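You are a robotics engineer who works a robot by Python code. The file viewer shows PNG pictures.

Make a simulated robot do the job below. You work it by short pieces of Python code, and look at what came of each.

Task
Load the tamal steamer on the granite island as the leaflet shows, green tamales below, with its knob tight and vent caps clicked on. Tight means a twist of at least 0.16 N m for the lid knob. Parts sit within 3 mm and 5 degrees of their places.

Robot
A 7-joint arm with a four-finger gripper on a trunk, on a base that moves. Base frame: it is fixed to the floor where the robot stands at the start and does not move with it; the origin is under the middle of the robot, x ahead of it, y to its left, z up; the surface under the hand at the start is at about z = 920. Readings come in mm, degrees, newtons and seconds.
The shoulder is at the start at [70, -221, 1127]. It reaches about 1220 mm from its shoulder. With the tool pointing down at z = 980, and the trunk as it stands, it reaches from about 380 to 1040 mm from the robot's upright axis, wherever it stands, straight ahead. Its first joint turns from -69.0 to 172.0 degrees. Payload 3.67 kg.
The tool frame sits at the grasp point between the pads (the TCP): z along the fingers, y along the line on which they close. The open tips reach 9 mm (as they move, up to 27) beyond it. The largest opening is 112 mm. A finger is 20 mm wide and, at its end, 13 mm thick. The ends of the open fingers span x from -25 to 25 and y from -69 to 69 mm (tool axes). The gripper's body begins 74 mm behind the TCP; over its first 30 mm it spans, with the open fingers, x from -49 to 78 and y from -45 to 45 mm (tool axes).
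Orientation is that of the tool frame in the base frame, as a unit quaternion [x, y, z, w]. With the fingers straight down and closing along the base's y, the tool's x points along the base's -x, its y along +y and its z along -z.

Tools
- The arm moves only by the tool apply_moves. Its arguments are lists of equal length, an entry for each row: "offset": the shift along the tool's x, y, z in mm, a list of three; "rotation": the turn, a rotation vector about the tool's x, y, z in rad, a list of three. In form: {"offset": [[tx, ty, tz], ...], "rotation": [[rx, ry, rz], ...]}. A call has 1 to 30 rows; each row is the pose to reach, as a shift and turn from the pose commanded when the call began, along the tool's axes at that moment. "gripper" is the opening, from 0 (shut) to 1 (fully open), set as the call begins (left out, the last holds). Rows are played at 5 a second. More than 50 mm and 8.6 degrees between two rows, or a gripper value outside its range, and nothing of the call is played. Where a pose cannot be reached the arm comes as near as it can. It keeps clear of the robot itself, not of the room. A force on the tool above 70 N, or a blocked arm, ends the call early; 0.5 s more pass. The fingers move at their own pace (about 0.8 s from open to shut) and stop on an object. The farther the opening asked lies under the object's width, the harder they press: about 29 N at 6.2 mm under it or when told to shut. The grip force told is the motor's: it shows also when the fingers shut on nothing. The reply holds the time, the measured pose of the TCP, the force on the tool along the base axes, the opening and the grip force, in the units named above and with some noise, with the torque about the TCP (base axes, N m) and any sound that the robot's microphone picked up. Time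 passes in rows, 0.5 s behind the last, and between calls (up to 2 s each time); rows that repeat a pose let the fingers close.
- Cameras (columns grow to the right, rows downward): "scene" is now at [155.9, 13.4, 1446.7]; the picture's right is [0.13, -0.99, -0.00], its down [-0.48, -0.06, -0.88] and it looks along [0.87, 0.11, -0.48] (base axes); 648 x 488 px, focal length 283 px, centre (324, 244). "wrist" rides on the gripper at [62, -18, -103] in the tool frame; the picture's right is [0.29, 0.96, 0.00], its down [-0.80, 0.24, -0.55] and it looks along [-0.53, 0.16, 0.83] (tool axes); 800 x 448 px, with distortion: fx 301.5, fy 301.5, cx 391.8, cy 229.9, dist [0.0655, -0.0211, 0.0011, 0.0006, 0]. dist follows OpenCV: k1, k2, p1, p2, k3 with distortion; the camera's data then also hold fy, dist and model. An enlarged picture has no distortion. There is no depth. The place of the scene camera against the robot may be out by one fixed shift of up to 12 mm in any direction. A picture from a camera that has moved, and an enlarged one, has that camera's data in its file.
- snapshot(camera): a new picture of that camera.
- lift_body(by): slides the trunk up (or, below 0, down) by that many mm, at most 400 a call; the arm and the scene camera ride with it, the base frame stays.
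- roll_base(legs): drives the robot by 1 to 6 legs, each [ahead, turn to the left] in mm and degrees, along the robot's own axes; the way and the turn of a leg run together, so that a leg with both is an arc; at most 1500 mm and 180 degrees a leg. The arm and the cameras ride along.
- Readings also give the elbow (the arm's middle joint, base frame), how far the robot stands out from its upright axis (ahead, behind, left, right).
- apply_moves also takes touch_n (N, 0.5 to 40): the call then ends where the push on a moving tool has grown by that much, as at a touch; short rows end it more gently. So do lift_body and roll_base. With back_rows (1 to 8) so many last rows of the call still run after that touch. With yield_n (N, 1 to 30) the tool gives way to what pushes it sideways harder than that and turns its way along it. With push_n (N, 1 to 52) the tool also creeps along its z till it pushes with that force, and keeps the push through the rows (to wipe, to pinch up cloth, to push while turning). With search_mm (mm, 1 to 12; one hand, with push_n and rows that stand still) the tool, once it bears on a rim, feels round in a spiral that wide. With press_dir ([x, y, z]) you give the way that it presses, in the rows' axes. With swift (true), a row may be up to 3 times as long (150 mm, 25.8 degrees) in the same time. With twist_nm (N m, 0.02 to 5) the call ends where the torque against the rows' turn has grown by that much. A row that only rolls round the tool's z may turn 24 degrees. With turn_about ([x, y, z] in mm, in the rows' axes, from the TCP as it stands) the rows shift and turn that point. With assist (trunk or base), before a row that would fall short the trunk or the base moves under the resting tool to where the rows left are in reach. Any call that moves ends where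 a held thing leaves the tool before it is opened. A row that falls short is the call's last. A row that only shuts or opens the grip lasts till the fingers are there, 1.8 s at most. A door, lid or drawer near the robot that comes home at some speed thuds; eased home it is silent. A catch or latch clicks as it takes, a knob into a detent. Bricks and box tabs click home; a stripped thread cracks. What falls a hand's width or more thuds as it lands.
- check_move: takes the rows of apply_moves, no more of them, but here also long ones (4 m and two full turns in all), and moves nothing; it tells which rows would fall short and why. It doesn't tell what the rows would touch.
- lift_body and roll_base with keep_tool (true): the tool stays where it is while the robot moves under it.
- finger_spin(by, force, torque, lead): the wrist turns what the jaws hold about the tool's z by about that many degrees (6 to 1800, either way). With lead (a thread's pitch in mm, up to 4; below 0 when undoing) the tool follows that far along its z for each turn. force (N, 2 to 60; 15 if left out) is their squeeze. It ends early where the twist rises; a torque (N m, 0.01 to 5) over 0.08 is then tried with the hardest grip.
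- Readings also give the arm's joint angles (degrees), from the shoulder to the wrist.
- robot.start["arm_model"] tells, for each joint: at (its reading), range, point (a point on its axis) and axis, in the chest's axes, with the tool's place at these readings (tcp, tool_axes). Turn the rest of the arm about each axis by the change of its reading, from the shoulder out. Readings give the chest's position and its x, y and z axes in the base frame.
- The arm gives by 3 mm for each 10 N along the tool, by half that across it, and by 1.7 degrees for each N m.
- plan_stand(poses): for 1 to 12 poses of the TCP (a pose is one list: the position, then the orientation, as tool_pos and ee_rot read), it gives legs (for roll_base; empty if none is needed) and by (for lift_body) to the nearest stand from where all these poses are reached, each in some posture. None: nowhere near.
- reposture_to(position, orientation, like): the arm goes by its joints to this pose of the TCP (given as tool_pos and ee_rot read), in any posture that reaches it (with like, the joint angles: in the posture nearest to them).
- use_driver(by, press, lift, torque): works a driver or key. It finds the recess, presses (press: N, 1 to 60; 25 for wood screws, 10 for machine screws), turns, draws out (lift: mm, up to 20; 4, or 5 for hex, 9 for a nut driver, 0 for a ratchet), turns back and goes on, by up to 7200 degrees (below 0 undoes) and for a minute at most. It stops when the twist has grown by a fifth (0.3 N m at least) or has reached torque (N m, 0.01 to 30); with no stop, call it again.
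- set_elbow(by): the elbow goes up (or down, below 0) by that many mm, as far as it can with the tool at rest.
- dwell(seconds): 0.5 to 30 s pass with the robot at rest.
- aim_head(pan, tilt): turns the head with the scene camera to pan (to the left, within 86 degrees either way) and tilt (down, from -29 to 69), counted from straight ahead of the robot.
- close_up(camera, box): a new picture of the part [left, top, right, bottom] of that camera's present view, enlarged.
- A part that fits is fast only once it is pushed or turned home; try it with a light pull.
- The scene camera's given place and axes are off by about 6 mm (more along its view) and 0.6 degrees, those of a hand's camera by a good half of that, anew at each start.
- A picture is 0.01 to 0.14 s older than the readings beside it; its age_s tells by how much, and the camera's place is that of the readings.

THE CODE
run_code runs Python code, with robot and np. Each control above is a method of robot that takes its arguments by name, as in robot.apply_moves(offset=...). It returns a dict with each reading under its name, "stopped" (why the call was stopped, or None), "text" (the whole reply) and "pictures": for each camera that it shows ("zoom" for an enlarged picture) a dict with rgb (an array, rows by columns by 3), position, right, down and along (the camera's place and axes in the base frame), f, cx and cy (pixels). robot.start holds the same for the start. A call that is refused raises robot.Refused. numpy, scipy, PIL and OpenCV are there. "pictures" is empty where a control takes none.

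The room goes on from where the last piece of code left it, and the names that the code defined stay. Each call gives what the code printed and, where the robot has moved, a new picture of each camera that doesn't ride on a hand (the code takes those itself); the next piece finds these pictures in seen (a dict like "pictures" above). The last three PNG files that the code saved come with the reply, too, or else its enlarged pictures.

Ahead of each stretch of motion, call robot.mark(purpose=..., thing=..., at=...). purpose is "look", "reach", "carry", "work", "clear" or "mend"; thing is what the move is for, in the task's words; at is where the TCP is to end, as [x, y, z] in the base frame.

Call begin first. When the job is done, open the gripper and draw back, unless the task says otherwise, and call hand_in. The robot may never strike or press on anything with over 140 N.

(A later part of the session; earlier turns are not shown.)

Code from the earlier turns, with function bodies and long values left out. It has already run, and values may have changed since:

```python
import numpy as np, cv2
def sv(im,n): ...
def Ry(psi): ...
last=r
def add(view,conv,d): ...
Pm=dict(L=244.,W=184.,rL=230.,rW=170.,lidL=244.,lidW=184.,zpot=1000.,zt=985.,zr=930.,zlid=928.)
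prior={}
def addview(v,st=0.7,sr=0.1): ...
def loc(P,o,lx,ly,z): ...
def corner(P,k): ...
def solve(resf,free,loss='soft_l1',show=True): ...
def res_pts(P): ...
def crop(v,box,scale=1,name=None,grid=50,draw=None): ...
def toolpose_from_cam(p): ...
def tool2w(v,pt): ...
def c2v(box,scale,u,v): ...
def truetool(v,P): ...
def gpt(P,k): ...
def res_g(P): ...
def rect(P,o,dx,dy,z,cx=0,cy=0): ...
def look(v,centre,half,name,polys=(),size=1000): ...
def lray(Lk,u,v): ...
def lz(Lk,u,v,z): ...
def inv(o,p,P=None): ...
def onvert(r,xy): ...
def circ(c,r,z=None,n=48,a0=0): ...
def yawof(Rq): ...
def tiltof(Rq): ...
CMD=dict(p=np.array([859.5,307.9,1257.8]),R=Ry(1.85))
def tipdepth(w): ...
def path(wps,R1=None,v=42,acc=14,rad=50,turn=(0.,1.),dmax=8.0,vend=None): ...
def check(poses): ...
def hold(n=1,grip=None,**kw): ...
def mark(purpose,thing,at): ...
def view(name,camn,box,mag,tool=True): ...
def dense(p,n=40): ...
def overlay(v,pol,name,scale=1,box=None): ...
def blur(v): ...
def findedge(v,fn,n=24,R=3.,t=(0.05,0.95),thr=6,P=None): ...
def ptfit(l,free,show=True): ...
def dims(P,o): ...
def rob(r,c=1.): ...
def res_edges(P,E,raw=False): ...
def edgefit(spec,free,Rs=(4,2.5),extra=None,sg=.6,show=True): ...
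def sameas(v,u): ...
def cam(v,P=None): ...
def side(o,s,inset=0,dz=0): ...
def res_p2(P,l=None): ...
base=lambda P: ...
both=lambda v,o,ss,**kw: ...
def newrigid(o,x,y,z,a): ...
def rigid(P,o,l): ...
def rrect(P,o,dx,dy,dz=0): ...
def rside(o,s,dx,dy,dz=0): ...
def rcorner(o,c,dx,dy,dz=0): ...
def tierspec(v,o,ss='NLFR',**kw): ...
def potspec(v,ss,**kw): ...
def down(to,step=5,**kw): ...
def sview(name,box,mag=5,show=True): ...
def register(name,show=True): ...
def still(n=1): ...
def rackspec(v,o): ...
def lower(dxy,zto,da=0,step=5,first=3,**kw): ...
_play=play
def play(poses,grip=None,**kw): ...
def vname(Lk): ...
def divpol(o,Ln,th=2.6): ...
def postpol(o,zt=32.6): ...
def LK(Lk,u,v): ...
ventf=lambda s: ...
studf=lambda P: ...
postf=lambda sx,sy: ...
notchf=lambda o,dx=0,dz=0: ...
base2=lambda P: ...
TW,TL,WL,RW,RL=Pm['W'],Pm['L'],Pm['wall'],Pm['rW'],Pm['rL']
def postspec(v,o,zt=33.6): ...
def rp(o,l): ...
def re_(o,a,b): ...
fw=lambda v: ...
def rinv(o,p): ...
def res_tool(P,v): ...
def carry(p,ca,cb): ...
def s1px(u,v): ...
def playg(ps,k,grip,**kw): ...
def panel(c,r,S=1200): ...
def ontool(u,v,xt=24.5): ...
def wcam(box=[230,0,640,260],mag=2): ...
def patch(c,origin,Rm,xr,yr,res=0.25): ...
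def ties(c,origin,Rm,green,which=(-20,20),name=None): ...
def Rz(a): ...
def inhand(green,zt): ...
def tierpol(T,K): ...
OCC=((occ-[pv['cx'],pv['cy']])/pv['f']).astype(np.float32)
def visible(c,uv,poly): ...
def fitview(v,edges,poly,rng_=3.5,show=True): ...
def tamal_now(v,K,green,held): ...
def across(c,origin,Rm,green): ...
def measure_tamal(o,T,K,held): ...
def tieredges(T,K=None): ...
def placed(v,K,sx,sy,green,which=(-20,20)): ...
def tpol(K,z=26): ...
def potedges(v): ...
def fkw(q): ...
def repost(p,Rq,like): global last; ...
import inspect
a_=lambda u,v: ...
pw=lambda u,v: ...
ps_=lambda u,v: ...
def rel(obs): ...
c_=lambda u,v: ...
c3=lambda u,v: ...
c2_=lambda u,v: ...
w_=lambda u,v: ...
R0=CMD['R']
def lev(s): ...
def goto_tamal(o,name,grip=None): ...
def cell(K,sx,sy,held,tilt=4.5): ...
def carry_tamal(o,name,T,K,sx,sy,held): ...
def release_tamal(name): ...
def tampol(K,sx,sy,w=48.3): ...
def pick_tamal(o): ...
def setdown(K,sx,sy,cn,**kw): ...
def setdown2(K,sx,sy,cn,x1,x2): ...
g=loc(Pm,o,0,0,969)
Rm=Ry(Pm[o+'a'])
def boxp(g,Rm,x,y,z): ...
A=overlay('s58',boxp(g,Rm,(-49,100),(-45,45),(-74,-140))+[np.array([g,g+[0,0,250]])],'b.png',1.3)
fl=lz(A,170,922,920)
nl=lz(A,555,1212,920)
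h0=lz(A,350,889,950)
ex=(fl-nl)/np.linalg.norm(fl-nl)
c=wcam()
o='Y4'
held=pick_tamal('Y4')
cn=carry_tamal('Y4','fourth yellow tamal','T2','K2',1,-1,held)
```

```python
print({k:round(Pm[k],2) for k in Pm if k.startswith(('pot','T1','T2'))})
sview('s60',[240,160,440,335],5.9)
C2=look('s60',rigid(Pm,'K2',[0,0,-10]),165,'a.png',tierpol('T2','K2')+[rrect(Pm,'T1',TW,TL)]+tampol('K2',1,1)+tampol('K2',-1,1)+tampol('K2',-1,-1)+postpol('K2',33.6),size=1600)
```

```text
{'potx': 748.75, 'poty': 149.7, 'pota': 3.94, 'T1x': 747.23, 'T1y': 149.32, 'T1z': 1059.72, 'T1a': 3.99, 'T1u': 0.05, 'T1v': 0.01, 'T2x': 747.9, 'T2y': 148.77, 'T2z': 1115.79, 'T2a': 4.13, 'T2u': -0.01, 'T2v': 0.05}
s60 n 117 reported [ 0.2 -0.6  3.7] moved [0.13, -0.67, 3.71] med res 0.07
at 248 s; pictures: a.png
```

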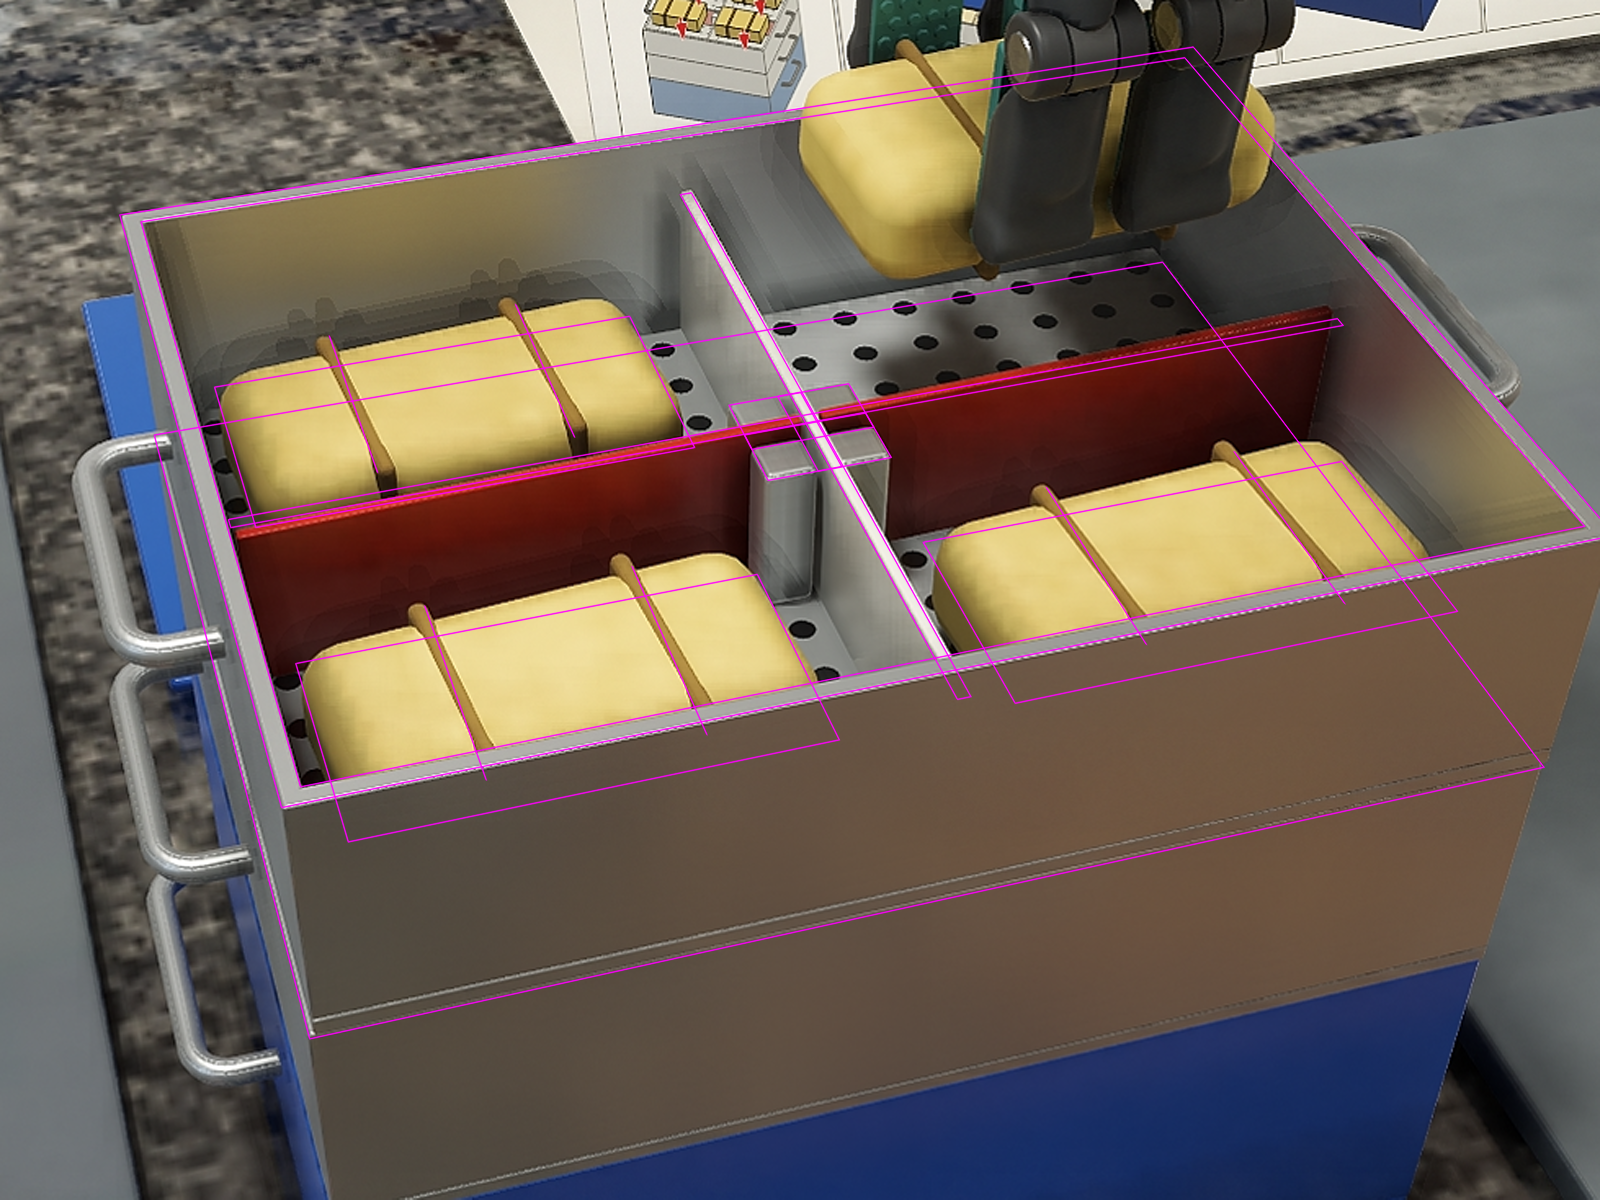

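```python
r=setdown2('K2',1,-1,cn,45.3,45.3)
cn=measure_tamal('Y4','T2','K2',held)
```

```text
t=250.9 n=11 pos [ 795.2   91.5 1106.8] err [-0.4 -0.9 -0.5] yaw 94.23 tilt [4.29, 0.23] F [-0.7, -1.6, 5.1] T [0.0, 0.07, -0.03] w 48.0 g 11.0 q [140.6, 52.0, 54.4, 122.3, -65.4, -79.3, -37.4] stopped None ["joints allow a turn about the tool's z of: [290.0, -140.0]"]
w60 delta [-2.19, -0.67, -0.39, -0.01, 0.14, -0.08] edges 10/-0.6 11/0.6 - - 9/0.1 2/-2.3 46/-0.5 54/0.1 - -
tool [ 795.7   92.4 1108.3] cmd [ 795.6   92.4 1107.3] tilt [4.29, 0.07] ties [-1.92, 0.02, 0.15, 0.23] tamal in rack frame [45.71, -61.99, 16.21]
at 251 s; pictures: scene, a.png
```

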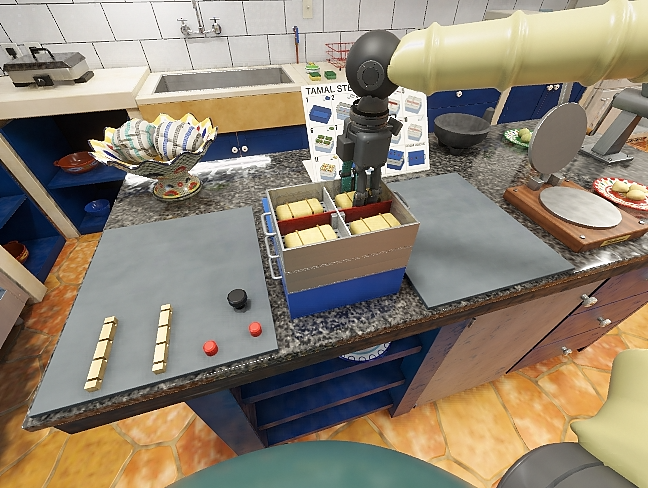

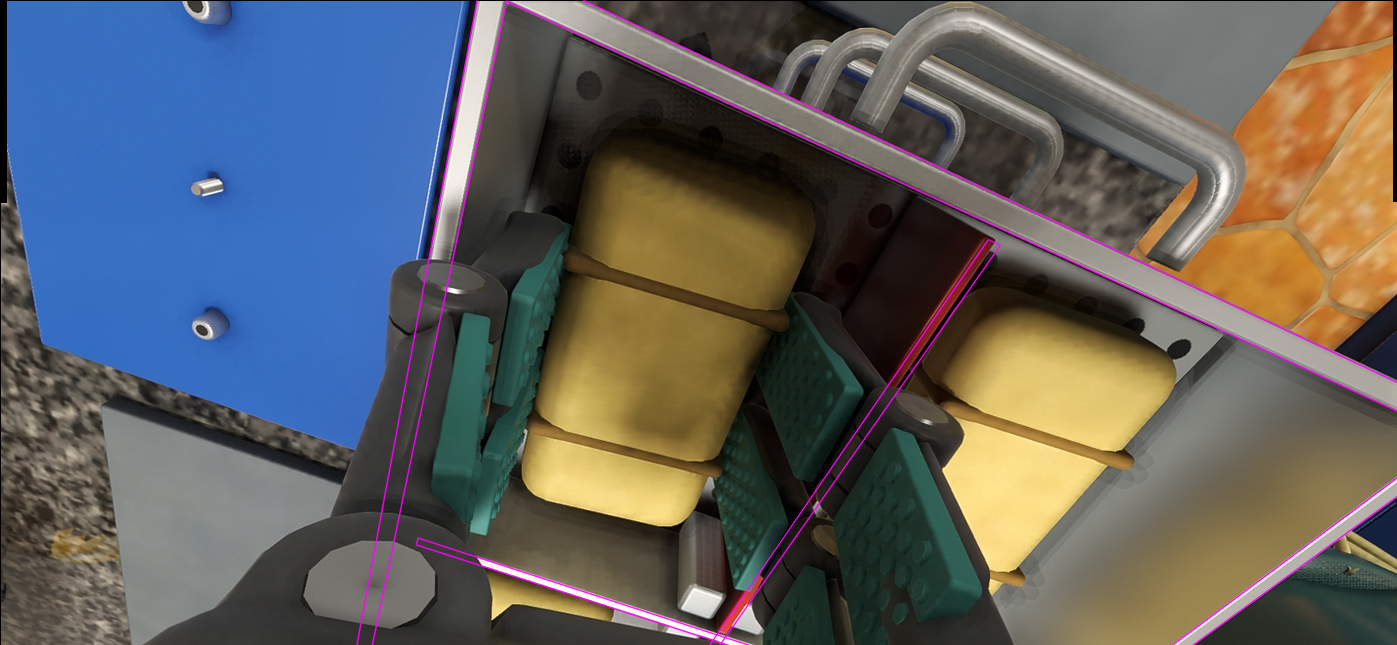

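```python
r=release_tamal('fourth yellow tamal')
view('w61','wrist',[60,0,780,330],2);fitview('w61',tieredges('T2'),OCC);_=overlay('w61',tierpol('T2','K2'),'a.png')
print({k:round(Pm[k],2) for k in Pm if k.startswith(('lid','c1','c2','kn','stud','vent'))})
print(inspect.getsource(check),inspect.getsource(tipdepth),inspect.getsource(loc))
print([round(float(tipdepth(w)),1) for w in (0,6,12,22,30,38,48,66)])
for psi in (94,4):
    seq=[([796,92,1180],94),([985,166,1180],psi),([988,166,962],psi),([988,166,1200],psi),([748,149,1200],psi),([748,149,1150],psi),([748,149,1220],psi),([633,332,1200],psi),([633,332,965],psi),([633,332,1200],psi),([743,219,1165],psi),([612,412,1200],psi),([612,412,965],psi),([612,412,1200],psi),([753,80,1165],psi),([701,362,1200],94),([701,362,975],94),([701,362,1200],94),([748,149,1175],94)]
    print(psi,check([(np.array(p,float),Ry(a)) for p,a in seq][:11]))
```

```text
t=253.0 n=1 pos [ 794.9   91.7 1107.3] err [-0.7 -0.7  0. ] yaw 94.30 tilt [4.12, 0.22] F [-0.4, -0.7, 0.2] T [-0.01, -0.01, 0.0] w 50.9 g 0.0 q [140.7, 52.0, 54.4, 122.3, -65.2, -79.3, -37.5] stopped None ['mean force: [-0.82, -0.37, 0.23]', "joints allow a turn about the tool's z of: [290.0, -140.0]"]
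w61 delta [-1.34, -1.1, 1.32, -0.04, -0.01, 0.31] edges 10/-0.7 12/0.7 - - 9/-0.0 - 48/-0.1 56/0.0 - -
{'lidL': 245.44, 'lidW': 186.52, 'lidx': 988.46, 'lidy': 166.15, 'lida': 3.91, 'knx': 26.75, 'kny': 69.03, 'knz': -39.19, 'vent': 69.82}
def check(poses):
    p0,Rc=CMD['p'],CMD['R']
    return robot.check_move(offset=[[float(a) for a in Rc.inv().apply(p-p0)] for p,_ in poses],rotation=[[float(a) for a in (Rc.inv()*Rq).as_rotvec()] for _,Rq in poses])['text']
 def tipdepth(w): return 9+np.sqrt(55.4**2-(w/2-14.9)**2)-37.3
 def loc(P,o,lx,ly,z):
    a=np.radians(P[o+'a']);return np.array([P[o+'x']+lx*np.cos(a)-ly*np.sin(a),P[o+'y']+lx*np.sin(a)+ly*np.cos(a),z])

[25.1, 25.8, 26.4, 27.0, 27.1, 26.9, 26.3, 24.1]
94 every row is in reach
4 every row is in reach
at 253 s; pictures: scene, a.png
```

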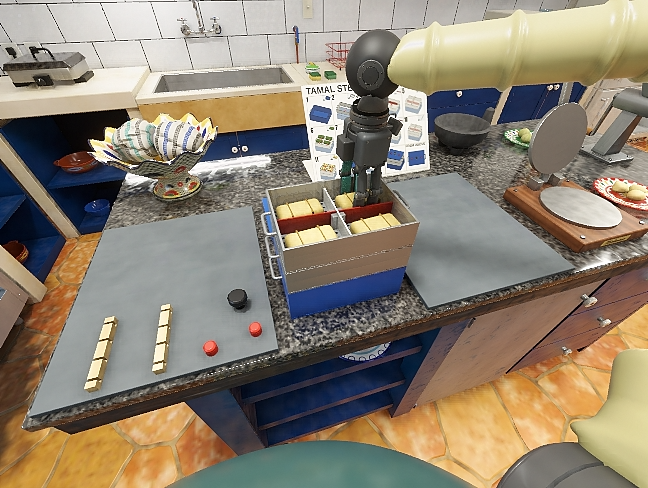

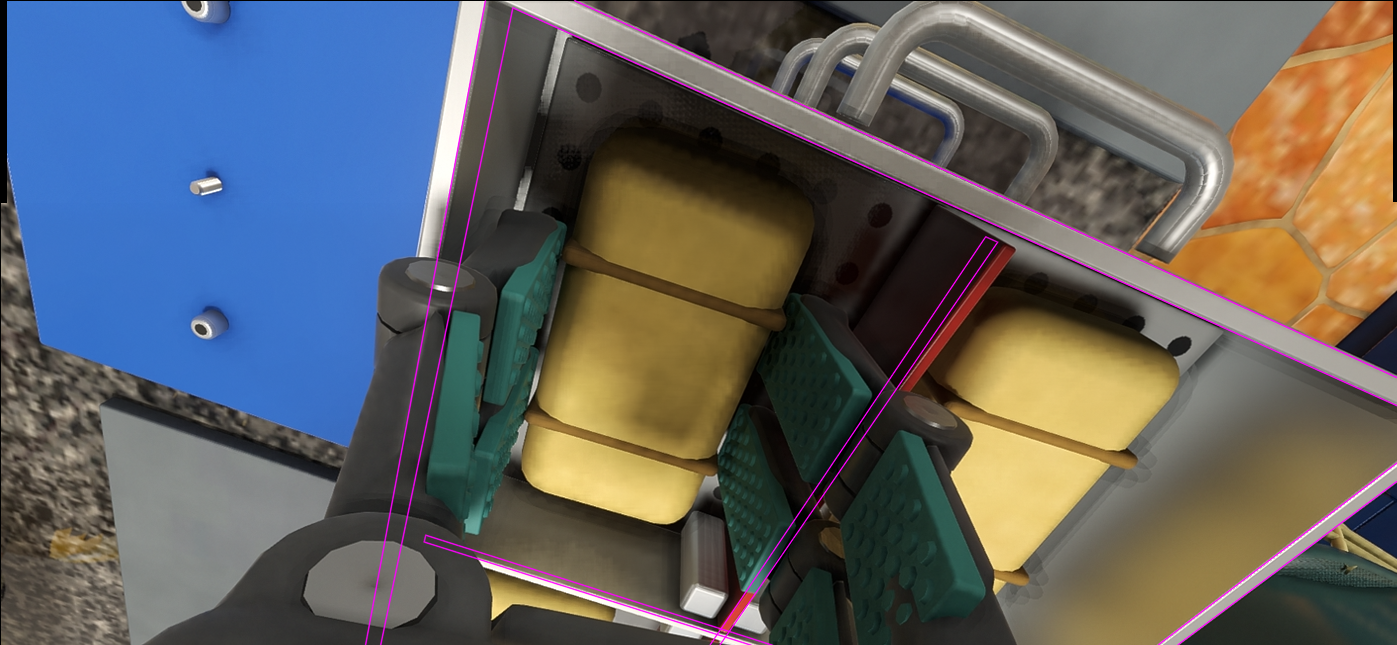

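```python
p0=CMD['p'].copy();RL=Ry(Pm['lida']+90)
stud=loc(Pm,'lid',0,0,949);gl=np.r_[(stud-RL.apply([15,0,0]))[:2],963.6];print(gl)
mark('reach','lid',gl)
ps=path([np.r_[p0[:2],1180],[935,155,1180],gl+[0,0,110],gl+[0,0,45]],RL,v=44,acc=13,rad=[26,55,45,0],turn=(.2,.8))
t=check(ps);assert t.startswith('every'),t
r=play(ps);print(r['elbow'])
view('w62','wrist',[60,0,780,400],2)
def lidpol(o='lid',z=934.1): 
    return [np.array([loc(Pm,o,a*Pm['lidW']/2,b*Pm['lidL']/2,z) for a,b in((-1,-1),(1,-1),(1,1),(-1,1),(-1,-1))])]+[np.array([loc(Pm,o,r_*np.cos(t),y+r_*np.sin(t),z+h) for t in np.linspace(0,2*np.pi,25)]) for y,r_,h in((0,3,15),(69.8,6,13),(-69.8,6,13))]
_=overlay('w62',lidpol(),'a.png')
sview('s62',[240,160,440,335],5.9)
C2=look('s62',rigid(Pm,'K2',[0,0,-10]),165,'b.png',tierpol('T2','K2')+[rrect(Pm,'T1',TW,TL)]+sum([tampol('K2',a,b) for a in(1,-1) for b in(1,-1)],[])+postpol('K2',33.6),size=1600)
```

```text
[986.4 181.  963.6]
t=256.1 n=13 pos [ 986.2  181.9 1007.7] err [-0.2  0.9 -0.9] yaw 94.06 tilt [0.08, 0.09] F [0.3, 0.8, 0.1] T [0.01, -0.01, 0.0] w 50.9 g 0.1 q [122.3, 32.3, 54.5, 94.9, -63.3, -72.6, -46.5] stopped None ["joints allow a turn about the tool's z of: [270.0, -130.0]"]
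[676.0, -160.3, 1359.2]
s62 n 117 reported [ 0.  -0.1  3.6] moved [0.1, 0.05, 3.64] med res 0.10
at 256 s; pictures: scene, a.png, b.png
```

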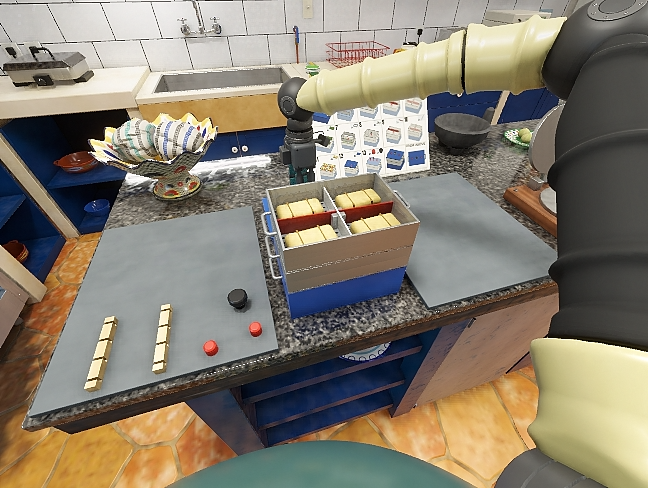

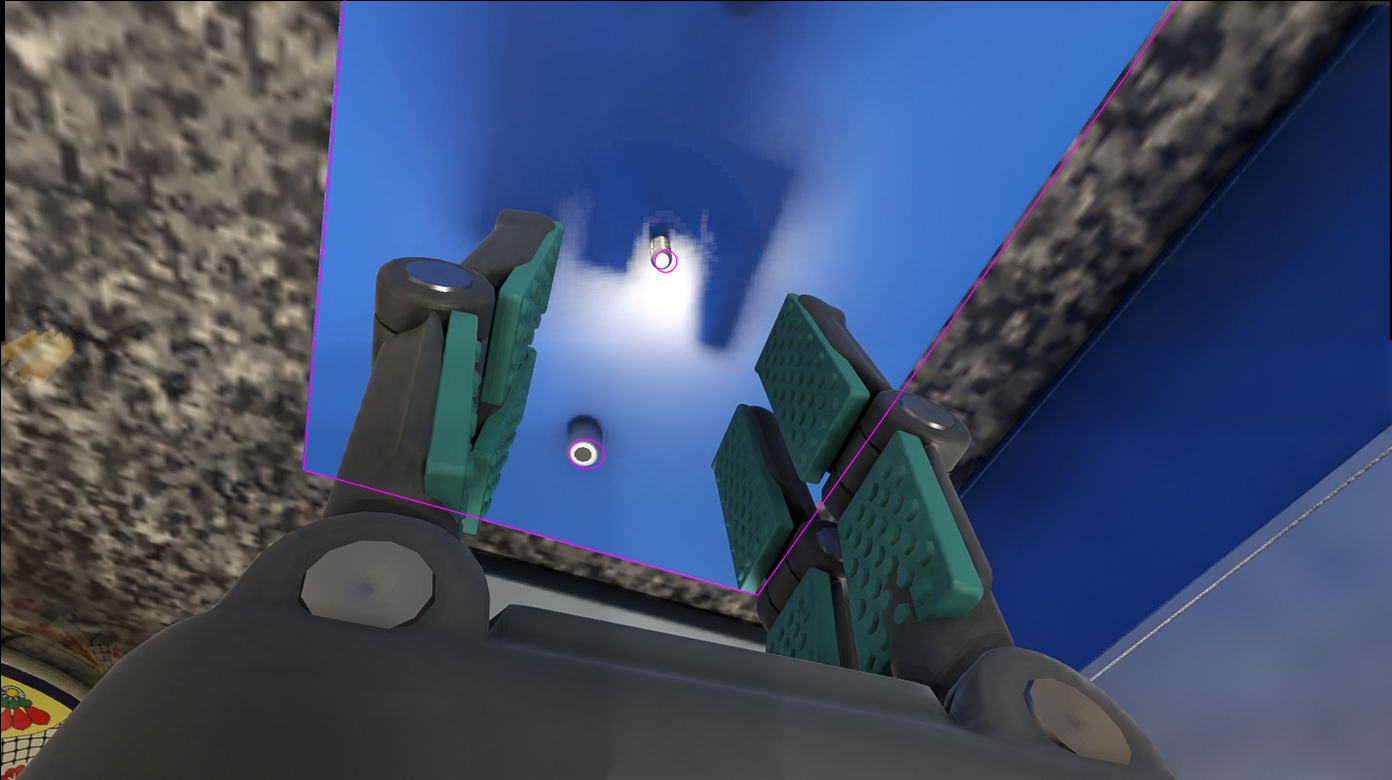

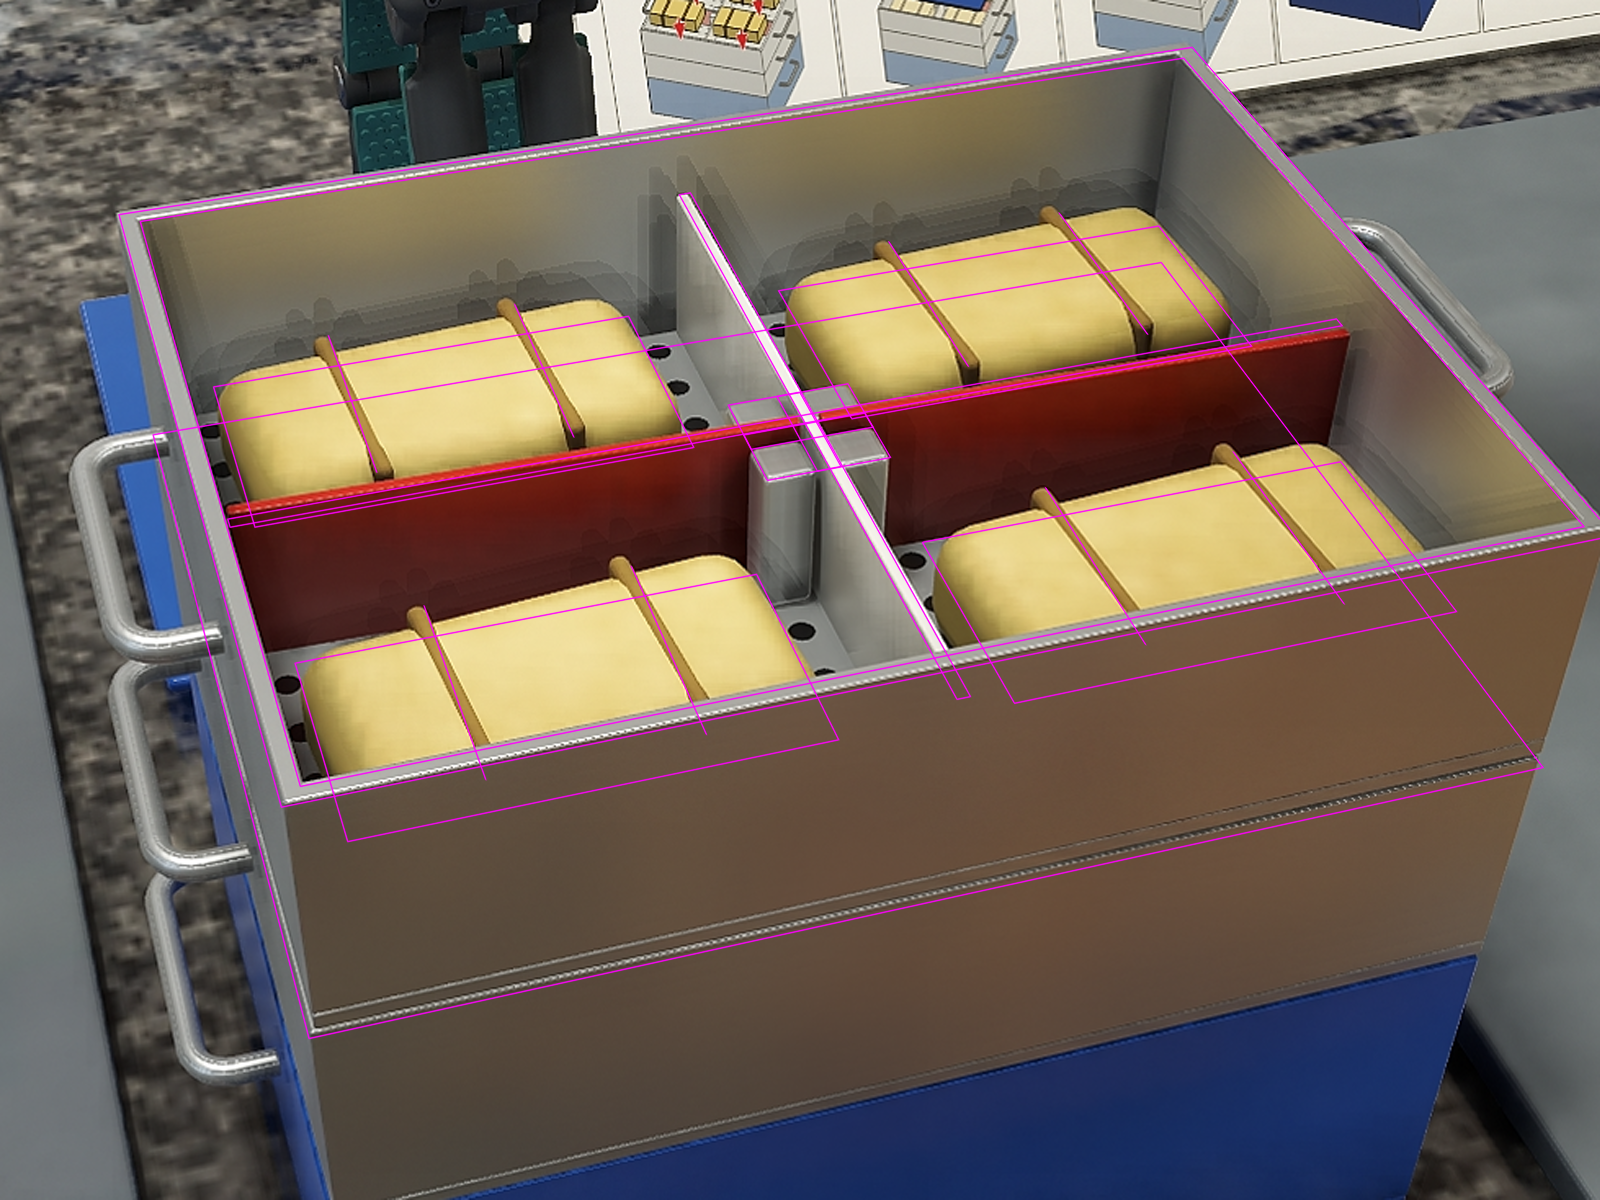

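```python
print([k for k in Pm if 'pot' in k or k in('zt','zp','ztab')],{k:prior[k] for k in prior if k.startswith(('T2','T1','K2'))})
newrigid('P0',Pm['potx'],Pm['poty'],1003.5,Pm['pota'])
def boxv(o,z0,z1): return [rrect(Pm,o,TW,TL,z0),rrect(Pm,o,TW,TL,z1)]+[rigid(Pm,o,[[a*TW/2,b*TL/2,z0],[a*TW/2,b*TL/2,z1]]) for a,b in((-1,1),(-1,-1),(1,1))]
for v,nm in(('s60','a.png'),('s62','b.png')):
    _=look(v,rigid(Pm,'P0',[-70,0,-15]),150,nm,boxv('P0',0,-83.5)+[rrect(Pm,'T1',TW,TL)],size=1600)
```

```text
['zpot', 'zt', 'potx', 'poty', 'pota'] {}
at 256 s; pictures: a.png, b.png
```

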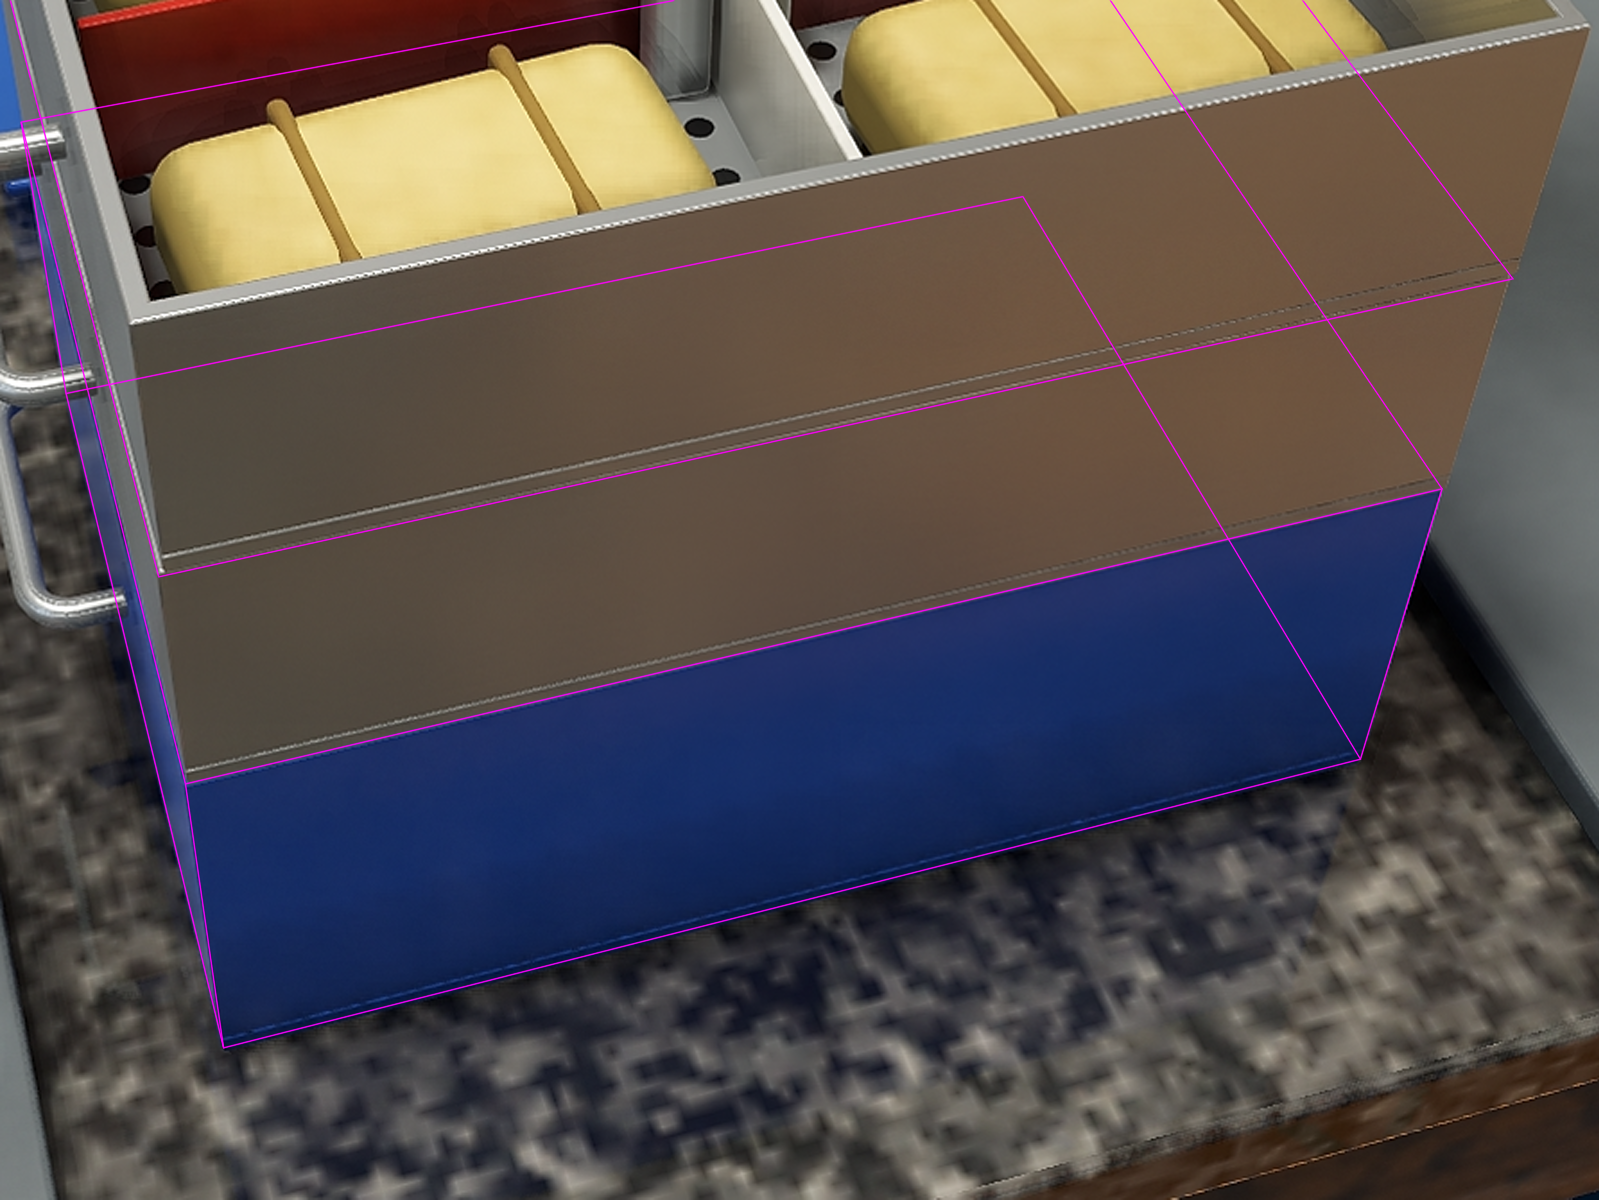

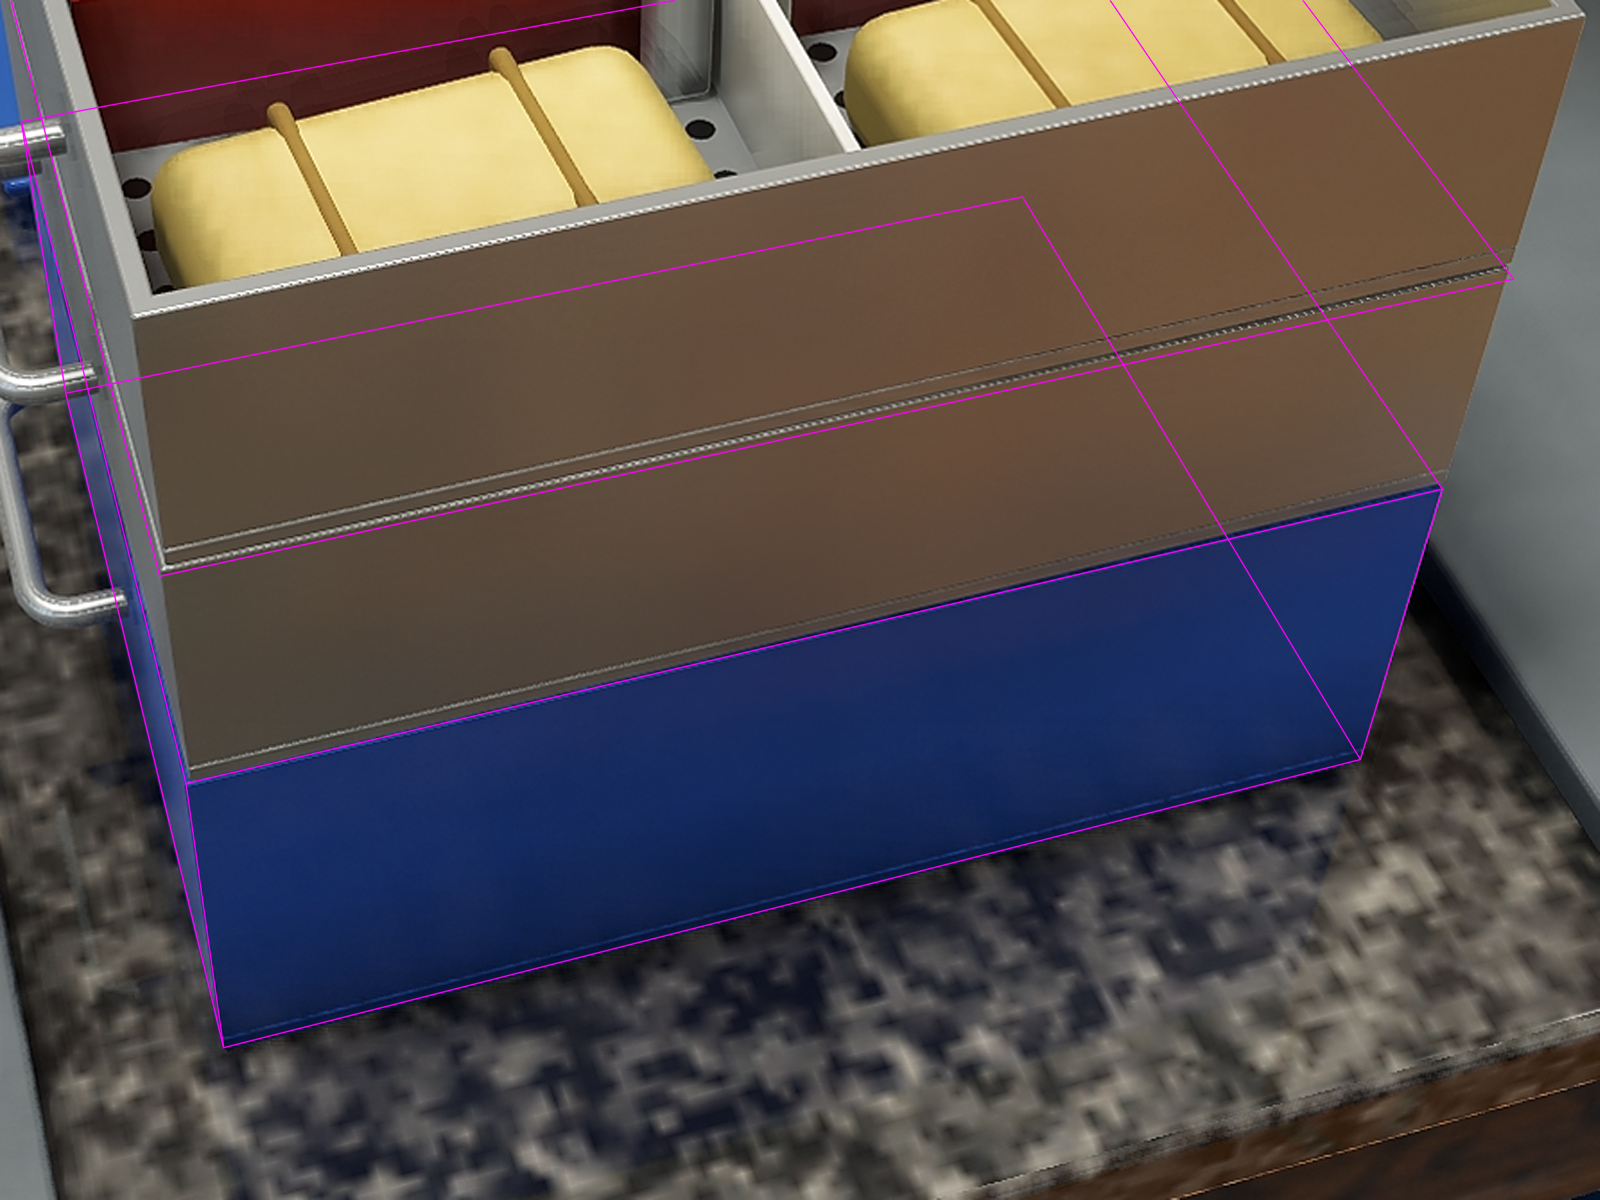

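```python
old={k:Pm[k] for k in Pm if k.startswith(('T2','T1','K2'))}
print('before');_=edgefit(tierspec('s60','T2'),['T2x','T2y','T2a'],Rs=(3,2))
print('now');Pm['T2x']+=1.3;Pm['T2a']+=.3
_=edgefit(tierspec('s62','T2'),['T2x','T2y','T2a'],Rs=(3,2))
print(old)
c=cam('s62')
for sx in(1,-1):
    for sy in(1,-1):
        im,xs,ys=patch(c,rigid(Pm,'K2',[sx*45,sy*62,26]),Rz(Pm['K2a']+90),(-55,55),(-35,35))
        try: print(sx,sy,np.round(ties(c,rigid(Pm,'K2',[sx*45,sy*62,26]),Rz(Pm['K2a']+90),False),2))
        except Exception as e: print(e)
C2=look('s62',rigid(Pm,'K2',[0,0,25]),150,'b.png',tierpol('T2','K2')[:2]+postpol('K2',33.6),size=1600)
```

```text
before
T2x=747.43(0.09)  T2y=148.51(0.07)  T2a=4.08(0.06)
edges n/med/sd: 24/-0.2/0.2 24/0.1/0.2 24/0.2/0.2 24/0.0/0.1 15/-0.5/0.4 16/0.2/0.5 15/0.3/0.8 19/0.5/0.3
now
T2x=749.32(0.09)  T2y=148.84(0.06)  T2a=4.49(0.06)
edges n/med/sd: 24/-0.3/0.2 24/0.1/0.2 24/0.2/0.1 24/-0.0/0.1 24/-0.5/0.3 24/0.2/0.1 20/-0.0/0.4 24/0.4/0.1
{'T1x': 747.2324386111666, 'T1y': 149.32480192287602, 'T1z': 1059.7152337041766, 'T1a': 3.9924026382320816, 'T1u': 0.04839768104434794, 'T1v': 0.00792159298030742, 'T2x': 747.8999186983474, 'T2y': 148.77408201609597, 'T2z': 1115.7876145360553, 'T2a': 4.12846211667476, 'T2u': -0.006505054851177433, 'T2v': 0.047951001331772033, 'K2x': 747.8646212861523, 'K2y': 149.12222474903044, 'K2z': 1066.227075871654, 'K2a': 4.13, 'K2u': 0.0, 'K2v': 0.0}
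1 1 [0.1 3.8 0.2 0.1]
1 -1 [0.1 3.7 0.2 0.1]
-1 1 [-0.2  4.6  0.2  0.2]
-1 -1 [-0.5  4.1  0.2  0.2]
at 256 s; pictures: b.png
```

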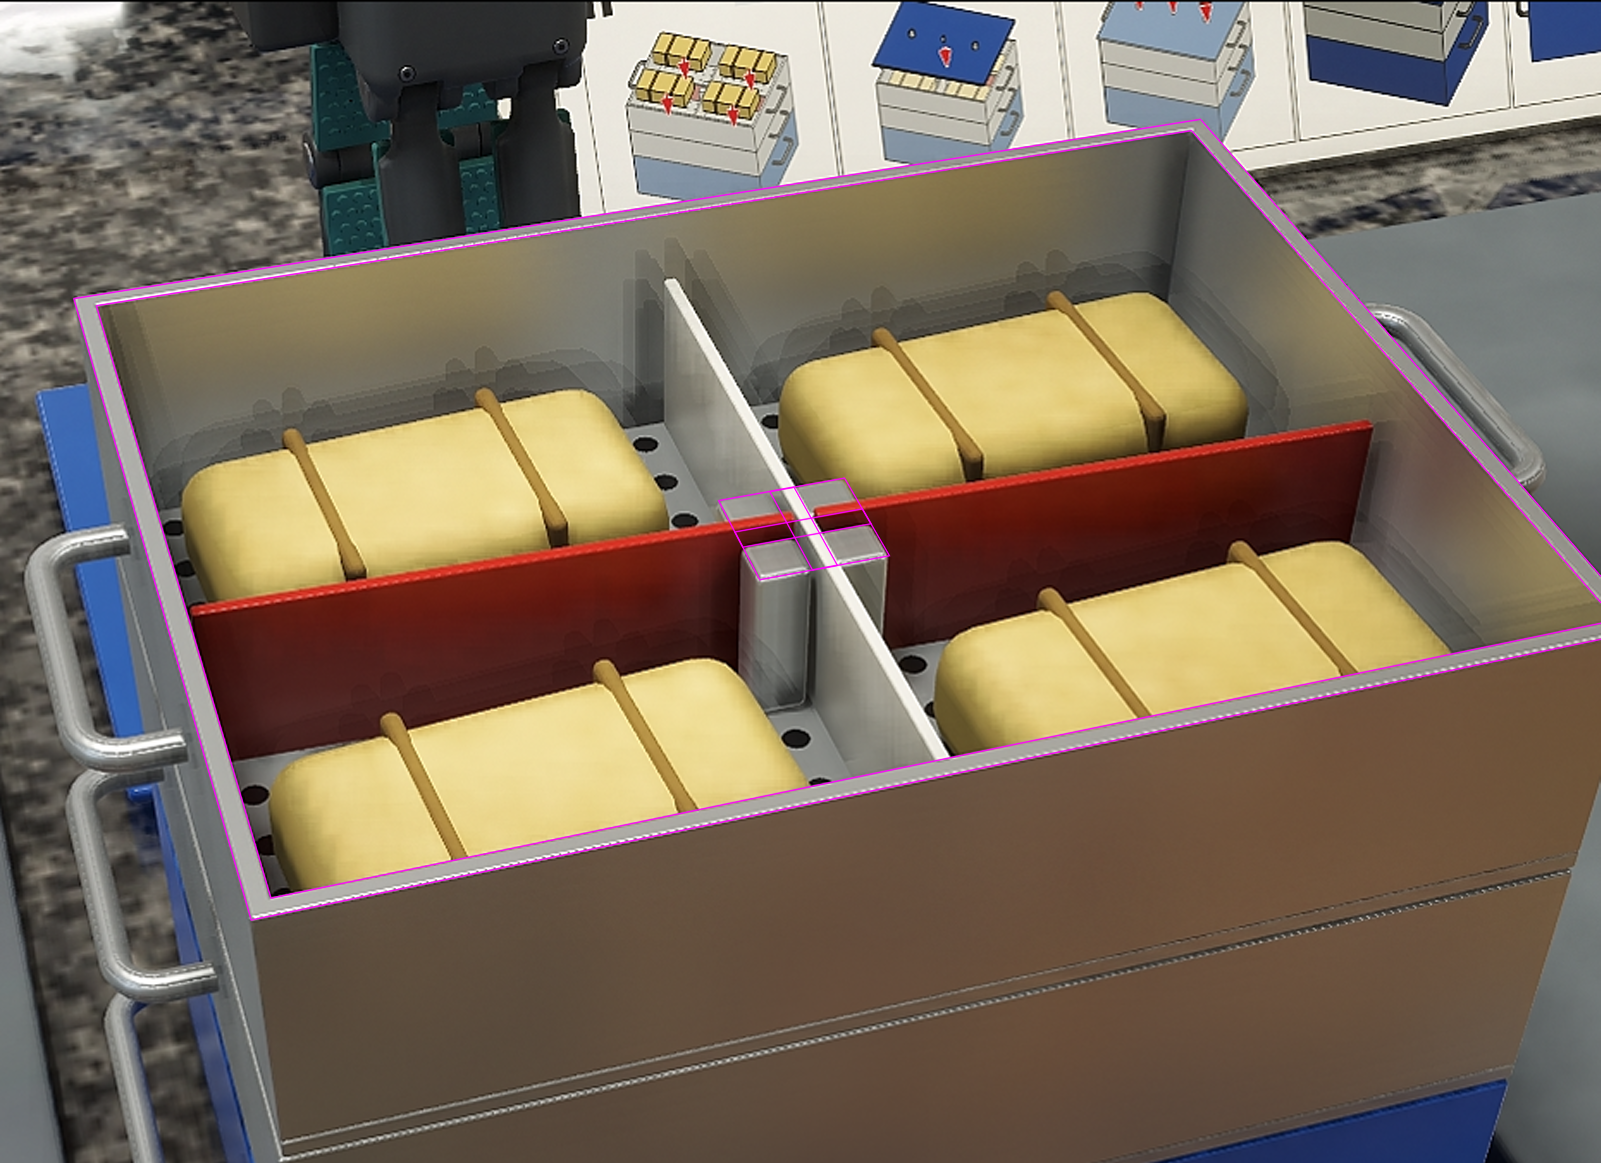

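```python
ims=[]
for v,sx,sy,z in(('w54',1,1,24),('w55',1,1,24),('w59',-1,-1,24),('w61',1,-1,24),('s62',1,1,24),('s62',1,-1,24)):
    im,xs,ys=patch(cam(v),rigid(Pm,'K2',[sx*45,sy*62,z]),Rz(Pm['K2a']+90),(-55,55),(-35,35));im=np.ascontiguousarray(im).astype(np.uint8).copy()
    for xx in(-45,-20,20,45): i=np.argmin(abs(xs-xx));im[i,::3]=(255,0,255)
    for yy in(-24,24): j=np.argmin(abs(ys-yy));im[::3,j]=(255,0,255)
    ims.append(im[::-1,::-1])
sv(cv2.resize(np.hstack(ims),None,fx=1.0,fy=1.0),'a.png')
print('Y4 on the mat, scene',np.round(ties(cam('s58'),loc(Pm,'Y4',0,0,956.5),Rz(Pm['Y4a']),False),2))
for z in(22,24,26): print(z,'Y1 wrist',np.round(ties(cam('w54'),rigid(Pm,'K2',[45,62,z]),Rz(Pm['K2a']+90),False),2))
```

```text
Y4 on the mat, scene [-0.8 -0.1  0.2  0.1]
22 Y1 wrist [1.7 4.  0.2 1.1]
24 Y1 wrist [1.1 3.9 0.2 0.7]
26 Y1 wrist [0.4 3.9 0.2 0.2]
at 256 s; pictures: a.png
```

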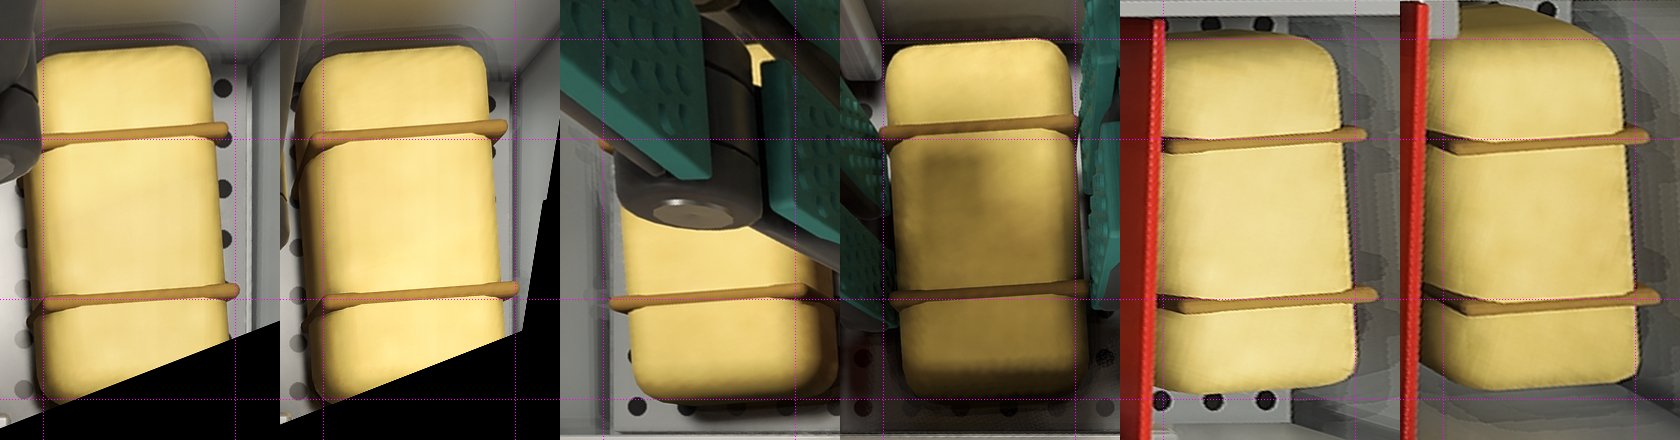

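```python
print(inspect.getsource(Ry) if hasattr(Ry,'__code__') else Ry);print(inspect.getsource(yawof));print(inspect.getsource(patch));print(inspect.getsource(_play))
print('R0',np.round(R0.as_quat(),4).tolist(),'start',robot.start['ee_rot'],'Ry(0)',np.round(Ry(0).as_quat(),4).tolist())
import types
used={}
for n,f in list(globals().items()):
    if isinstance(f,types.FunctionType) and f.__globals__ is globals():
        def names(co):
            s=set(co.co_names)
            for k in co.co_consts:
                if isinstance(k,types.CodeType): s|=names(k)
            return s
        for g_ in names(f.__code__):
            if g_ in globals() and not isinstance(globals()[g_],(types.FunctionType,types.ModuleType,type)): used.setdefault(g_,[]).append(n)
print({k:v[:4] for k,v in used.items()})
```

```text
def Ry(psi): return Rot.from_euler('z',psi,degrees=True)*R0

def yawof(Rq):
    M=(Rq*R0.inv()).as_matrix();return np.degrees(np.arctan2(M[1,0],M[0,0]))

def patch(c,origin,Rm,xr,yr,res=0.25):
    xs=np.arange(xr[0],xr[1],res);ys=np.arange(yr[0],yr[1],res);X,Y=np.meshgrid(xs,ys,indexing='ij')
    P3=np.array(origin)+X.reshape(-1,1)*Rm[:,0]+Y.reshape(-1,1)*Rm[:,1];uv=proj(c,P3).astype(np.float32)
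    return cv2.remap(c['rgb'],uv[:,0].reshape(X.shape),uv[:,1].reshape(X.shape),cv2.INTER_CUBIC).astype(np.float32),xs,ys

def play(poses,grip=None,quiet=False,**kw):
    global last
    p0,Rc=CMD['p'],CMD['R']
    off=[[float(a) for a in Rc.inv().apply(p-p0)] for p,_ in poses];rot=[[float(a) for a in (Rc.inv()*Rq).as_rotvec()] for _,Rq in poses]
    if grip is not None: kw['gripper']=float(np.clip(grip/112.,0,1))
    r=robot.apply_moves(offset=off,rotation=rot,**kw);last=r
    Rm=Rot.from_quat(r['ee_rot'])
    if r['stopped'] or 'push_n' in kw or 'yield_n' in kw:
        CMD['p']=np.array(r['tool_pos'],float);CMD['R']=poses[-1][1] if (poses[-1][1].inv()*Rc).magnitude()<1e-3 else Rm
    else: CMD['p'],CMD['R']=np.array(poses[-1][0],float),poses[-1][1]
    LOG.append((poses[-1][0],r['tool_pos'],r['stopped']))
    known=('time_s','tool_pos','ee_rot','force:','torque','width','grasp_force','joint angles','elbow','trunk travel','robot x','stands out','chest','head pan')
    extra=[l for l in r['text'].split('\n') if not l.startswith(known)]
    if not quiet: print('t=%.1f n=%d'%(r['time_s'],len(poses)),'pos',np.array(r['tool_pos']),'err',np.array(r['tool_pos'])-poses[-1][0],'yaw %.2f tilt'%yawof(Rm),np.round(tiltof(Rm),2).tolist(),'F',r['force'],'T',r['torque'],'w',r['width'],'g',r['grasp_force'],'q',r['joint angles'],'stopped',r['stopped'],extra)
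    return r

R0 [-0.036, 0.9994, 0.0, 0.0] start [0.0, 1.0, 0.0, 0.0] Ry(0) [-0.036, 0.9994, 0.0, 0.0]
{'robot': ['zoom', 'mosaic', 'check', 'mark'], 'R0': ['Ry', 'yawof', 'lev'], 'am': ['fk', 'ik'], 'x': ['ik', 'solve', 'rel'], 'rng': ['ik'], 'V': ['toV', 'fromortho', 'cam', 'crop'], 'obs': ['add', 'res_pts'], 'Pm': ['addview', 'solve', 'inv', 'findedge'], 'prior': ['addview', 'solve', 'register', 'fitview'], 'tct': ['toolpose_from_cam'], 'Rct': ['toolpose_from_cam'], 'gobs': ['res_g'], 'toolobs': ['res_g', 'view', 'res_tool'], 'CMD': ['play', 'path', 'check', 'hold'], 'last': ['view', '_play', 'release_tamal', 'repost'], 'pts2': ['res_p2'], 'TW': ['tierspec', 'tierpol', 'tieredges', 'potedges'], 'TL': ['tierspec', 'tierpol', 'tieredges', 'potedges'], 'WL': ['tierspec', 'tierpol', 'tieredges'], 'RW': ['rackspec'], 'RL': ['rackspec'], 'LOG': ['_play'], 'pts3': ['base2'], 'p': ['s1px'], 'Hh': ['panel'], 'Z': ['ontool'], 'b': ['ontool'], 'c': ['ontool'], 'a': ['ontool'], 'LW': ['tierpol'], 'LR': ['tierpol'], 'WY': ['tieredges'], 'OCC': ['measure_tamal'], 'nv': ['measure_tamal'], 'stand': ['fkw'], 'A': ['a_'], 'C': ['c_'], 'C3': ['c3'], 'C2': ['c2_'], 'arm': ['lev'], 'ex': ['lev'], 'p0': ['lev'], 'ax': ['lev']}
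at 256 s; pictures: none, as the robot has not moved
```

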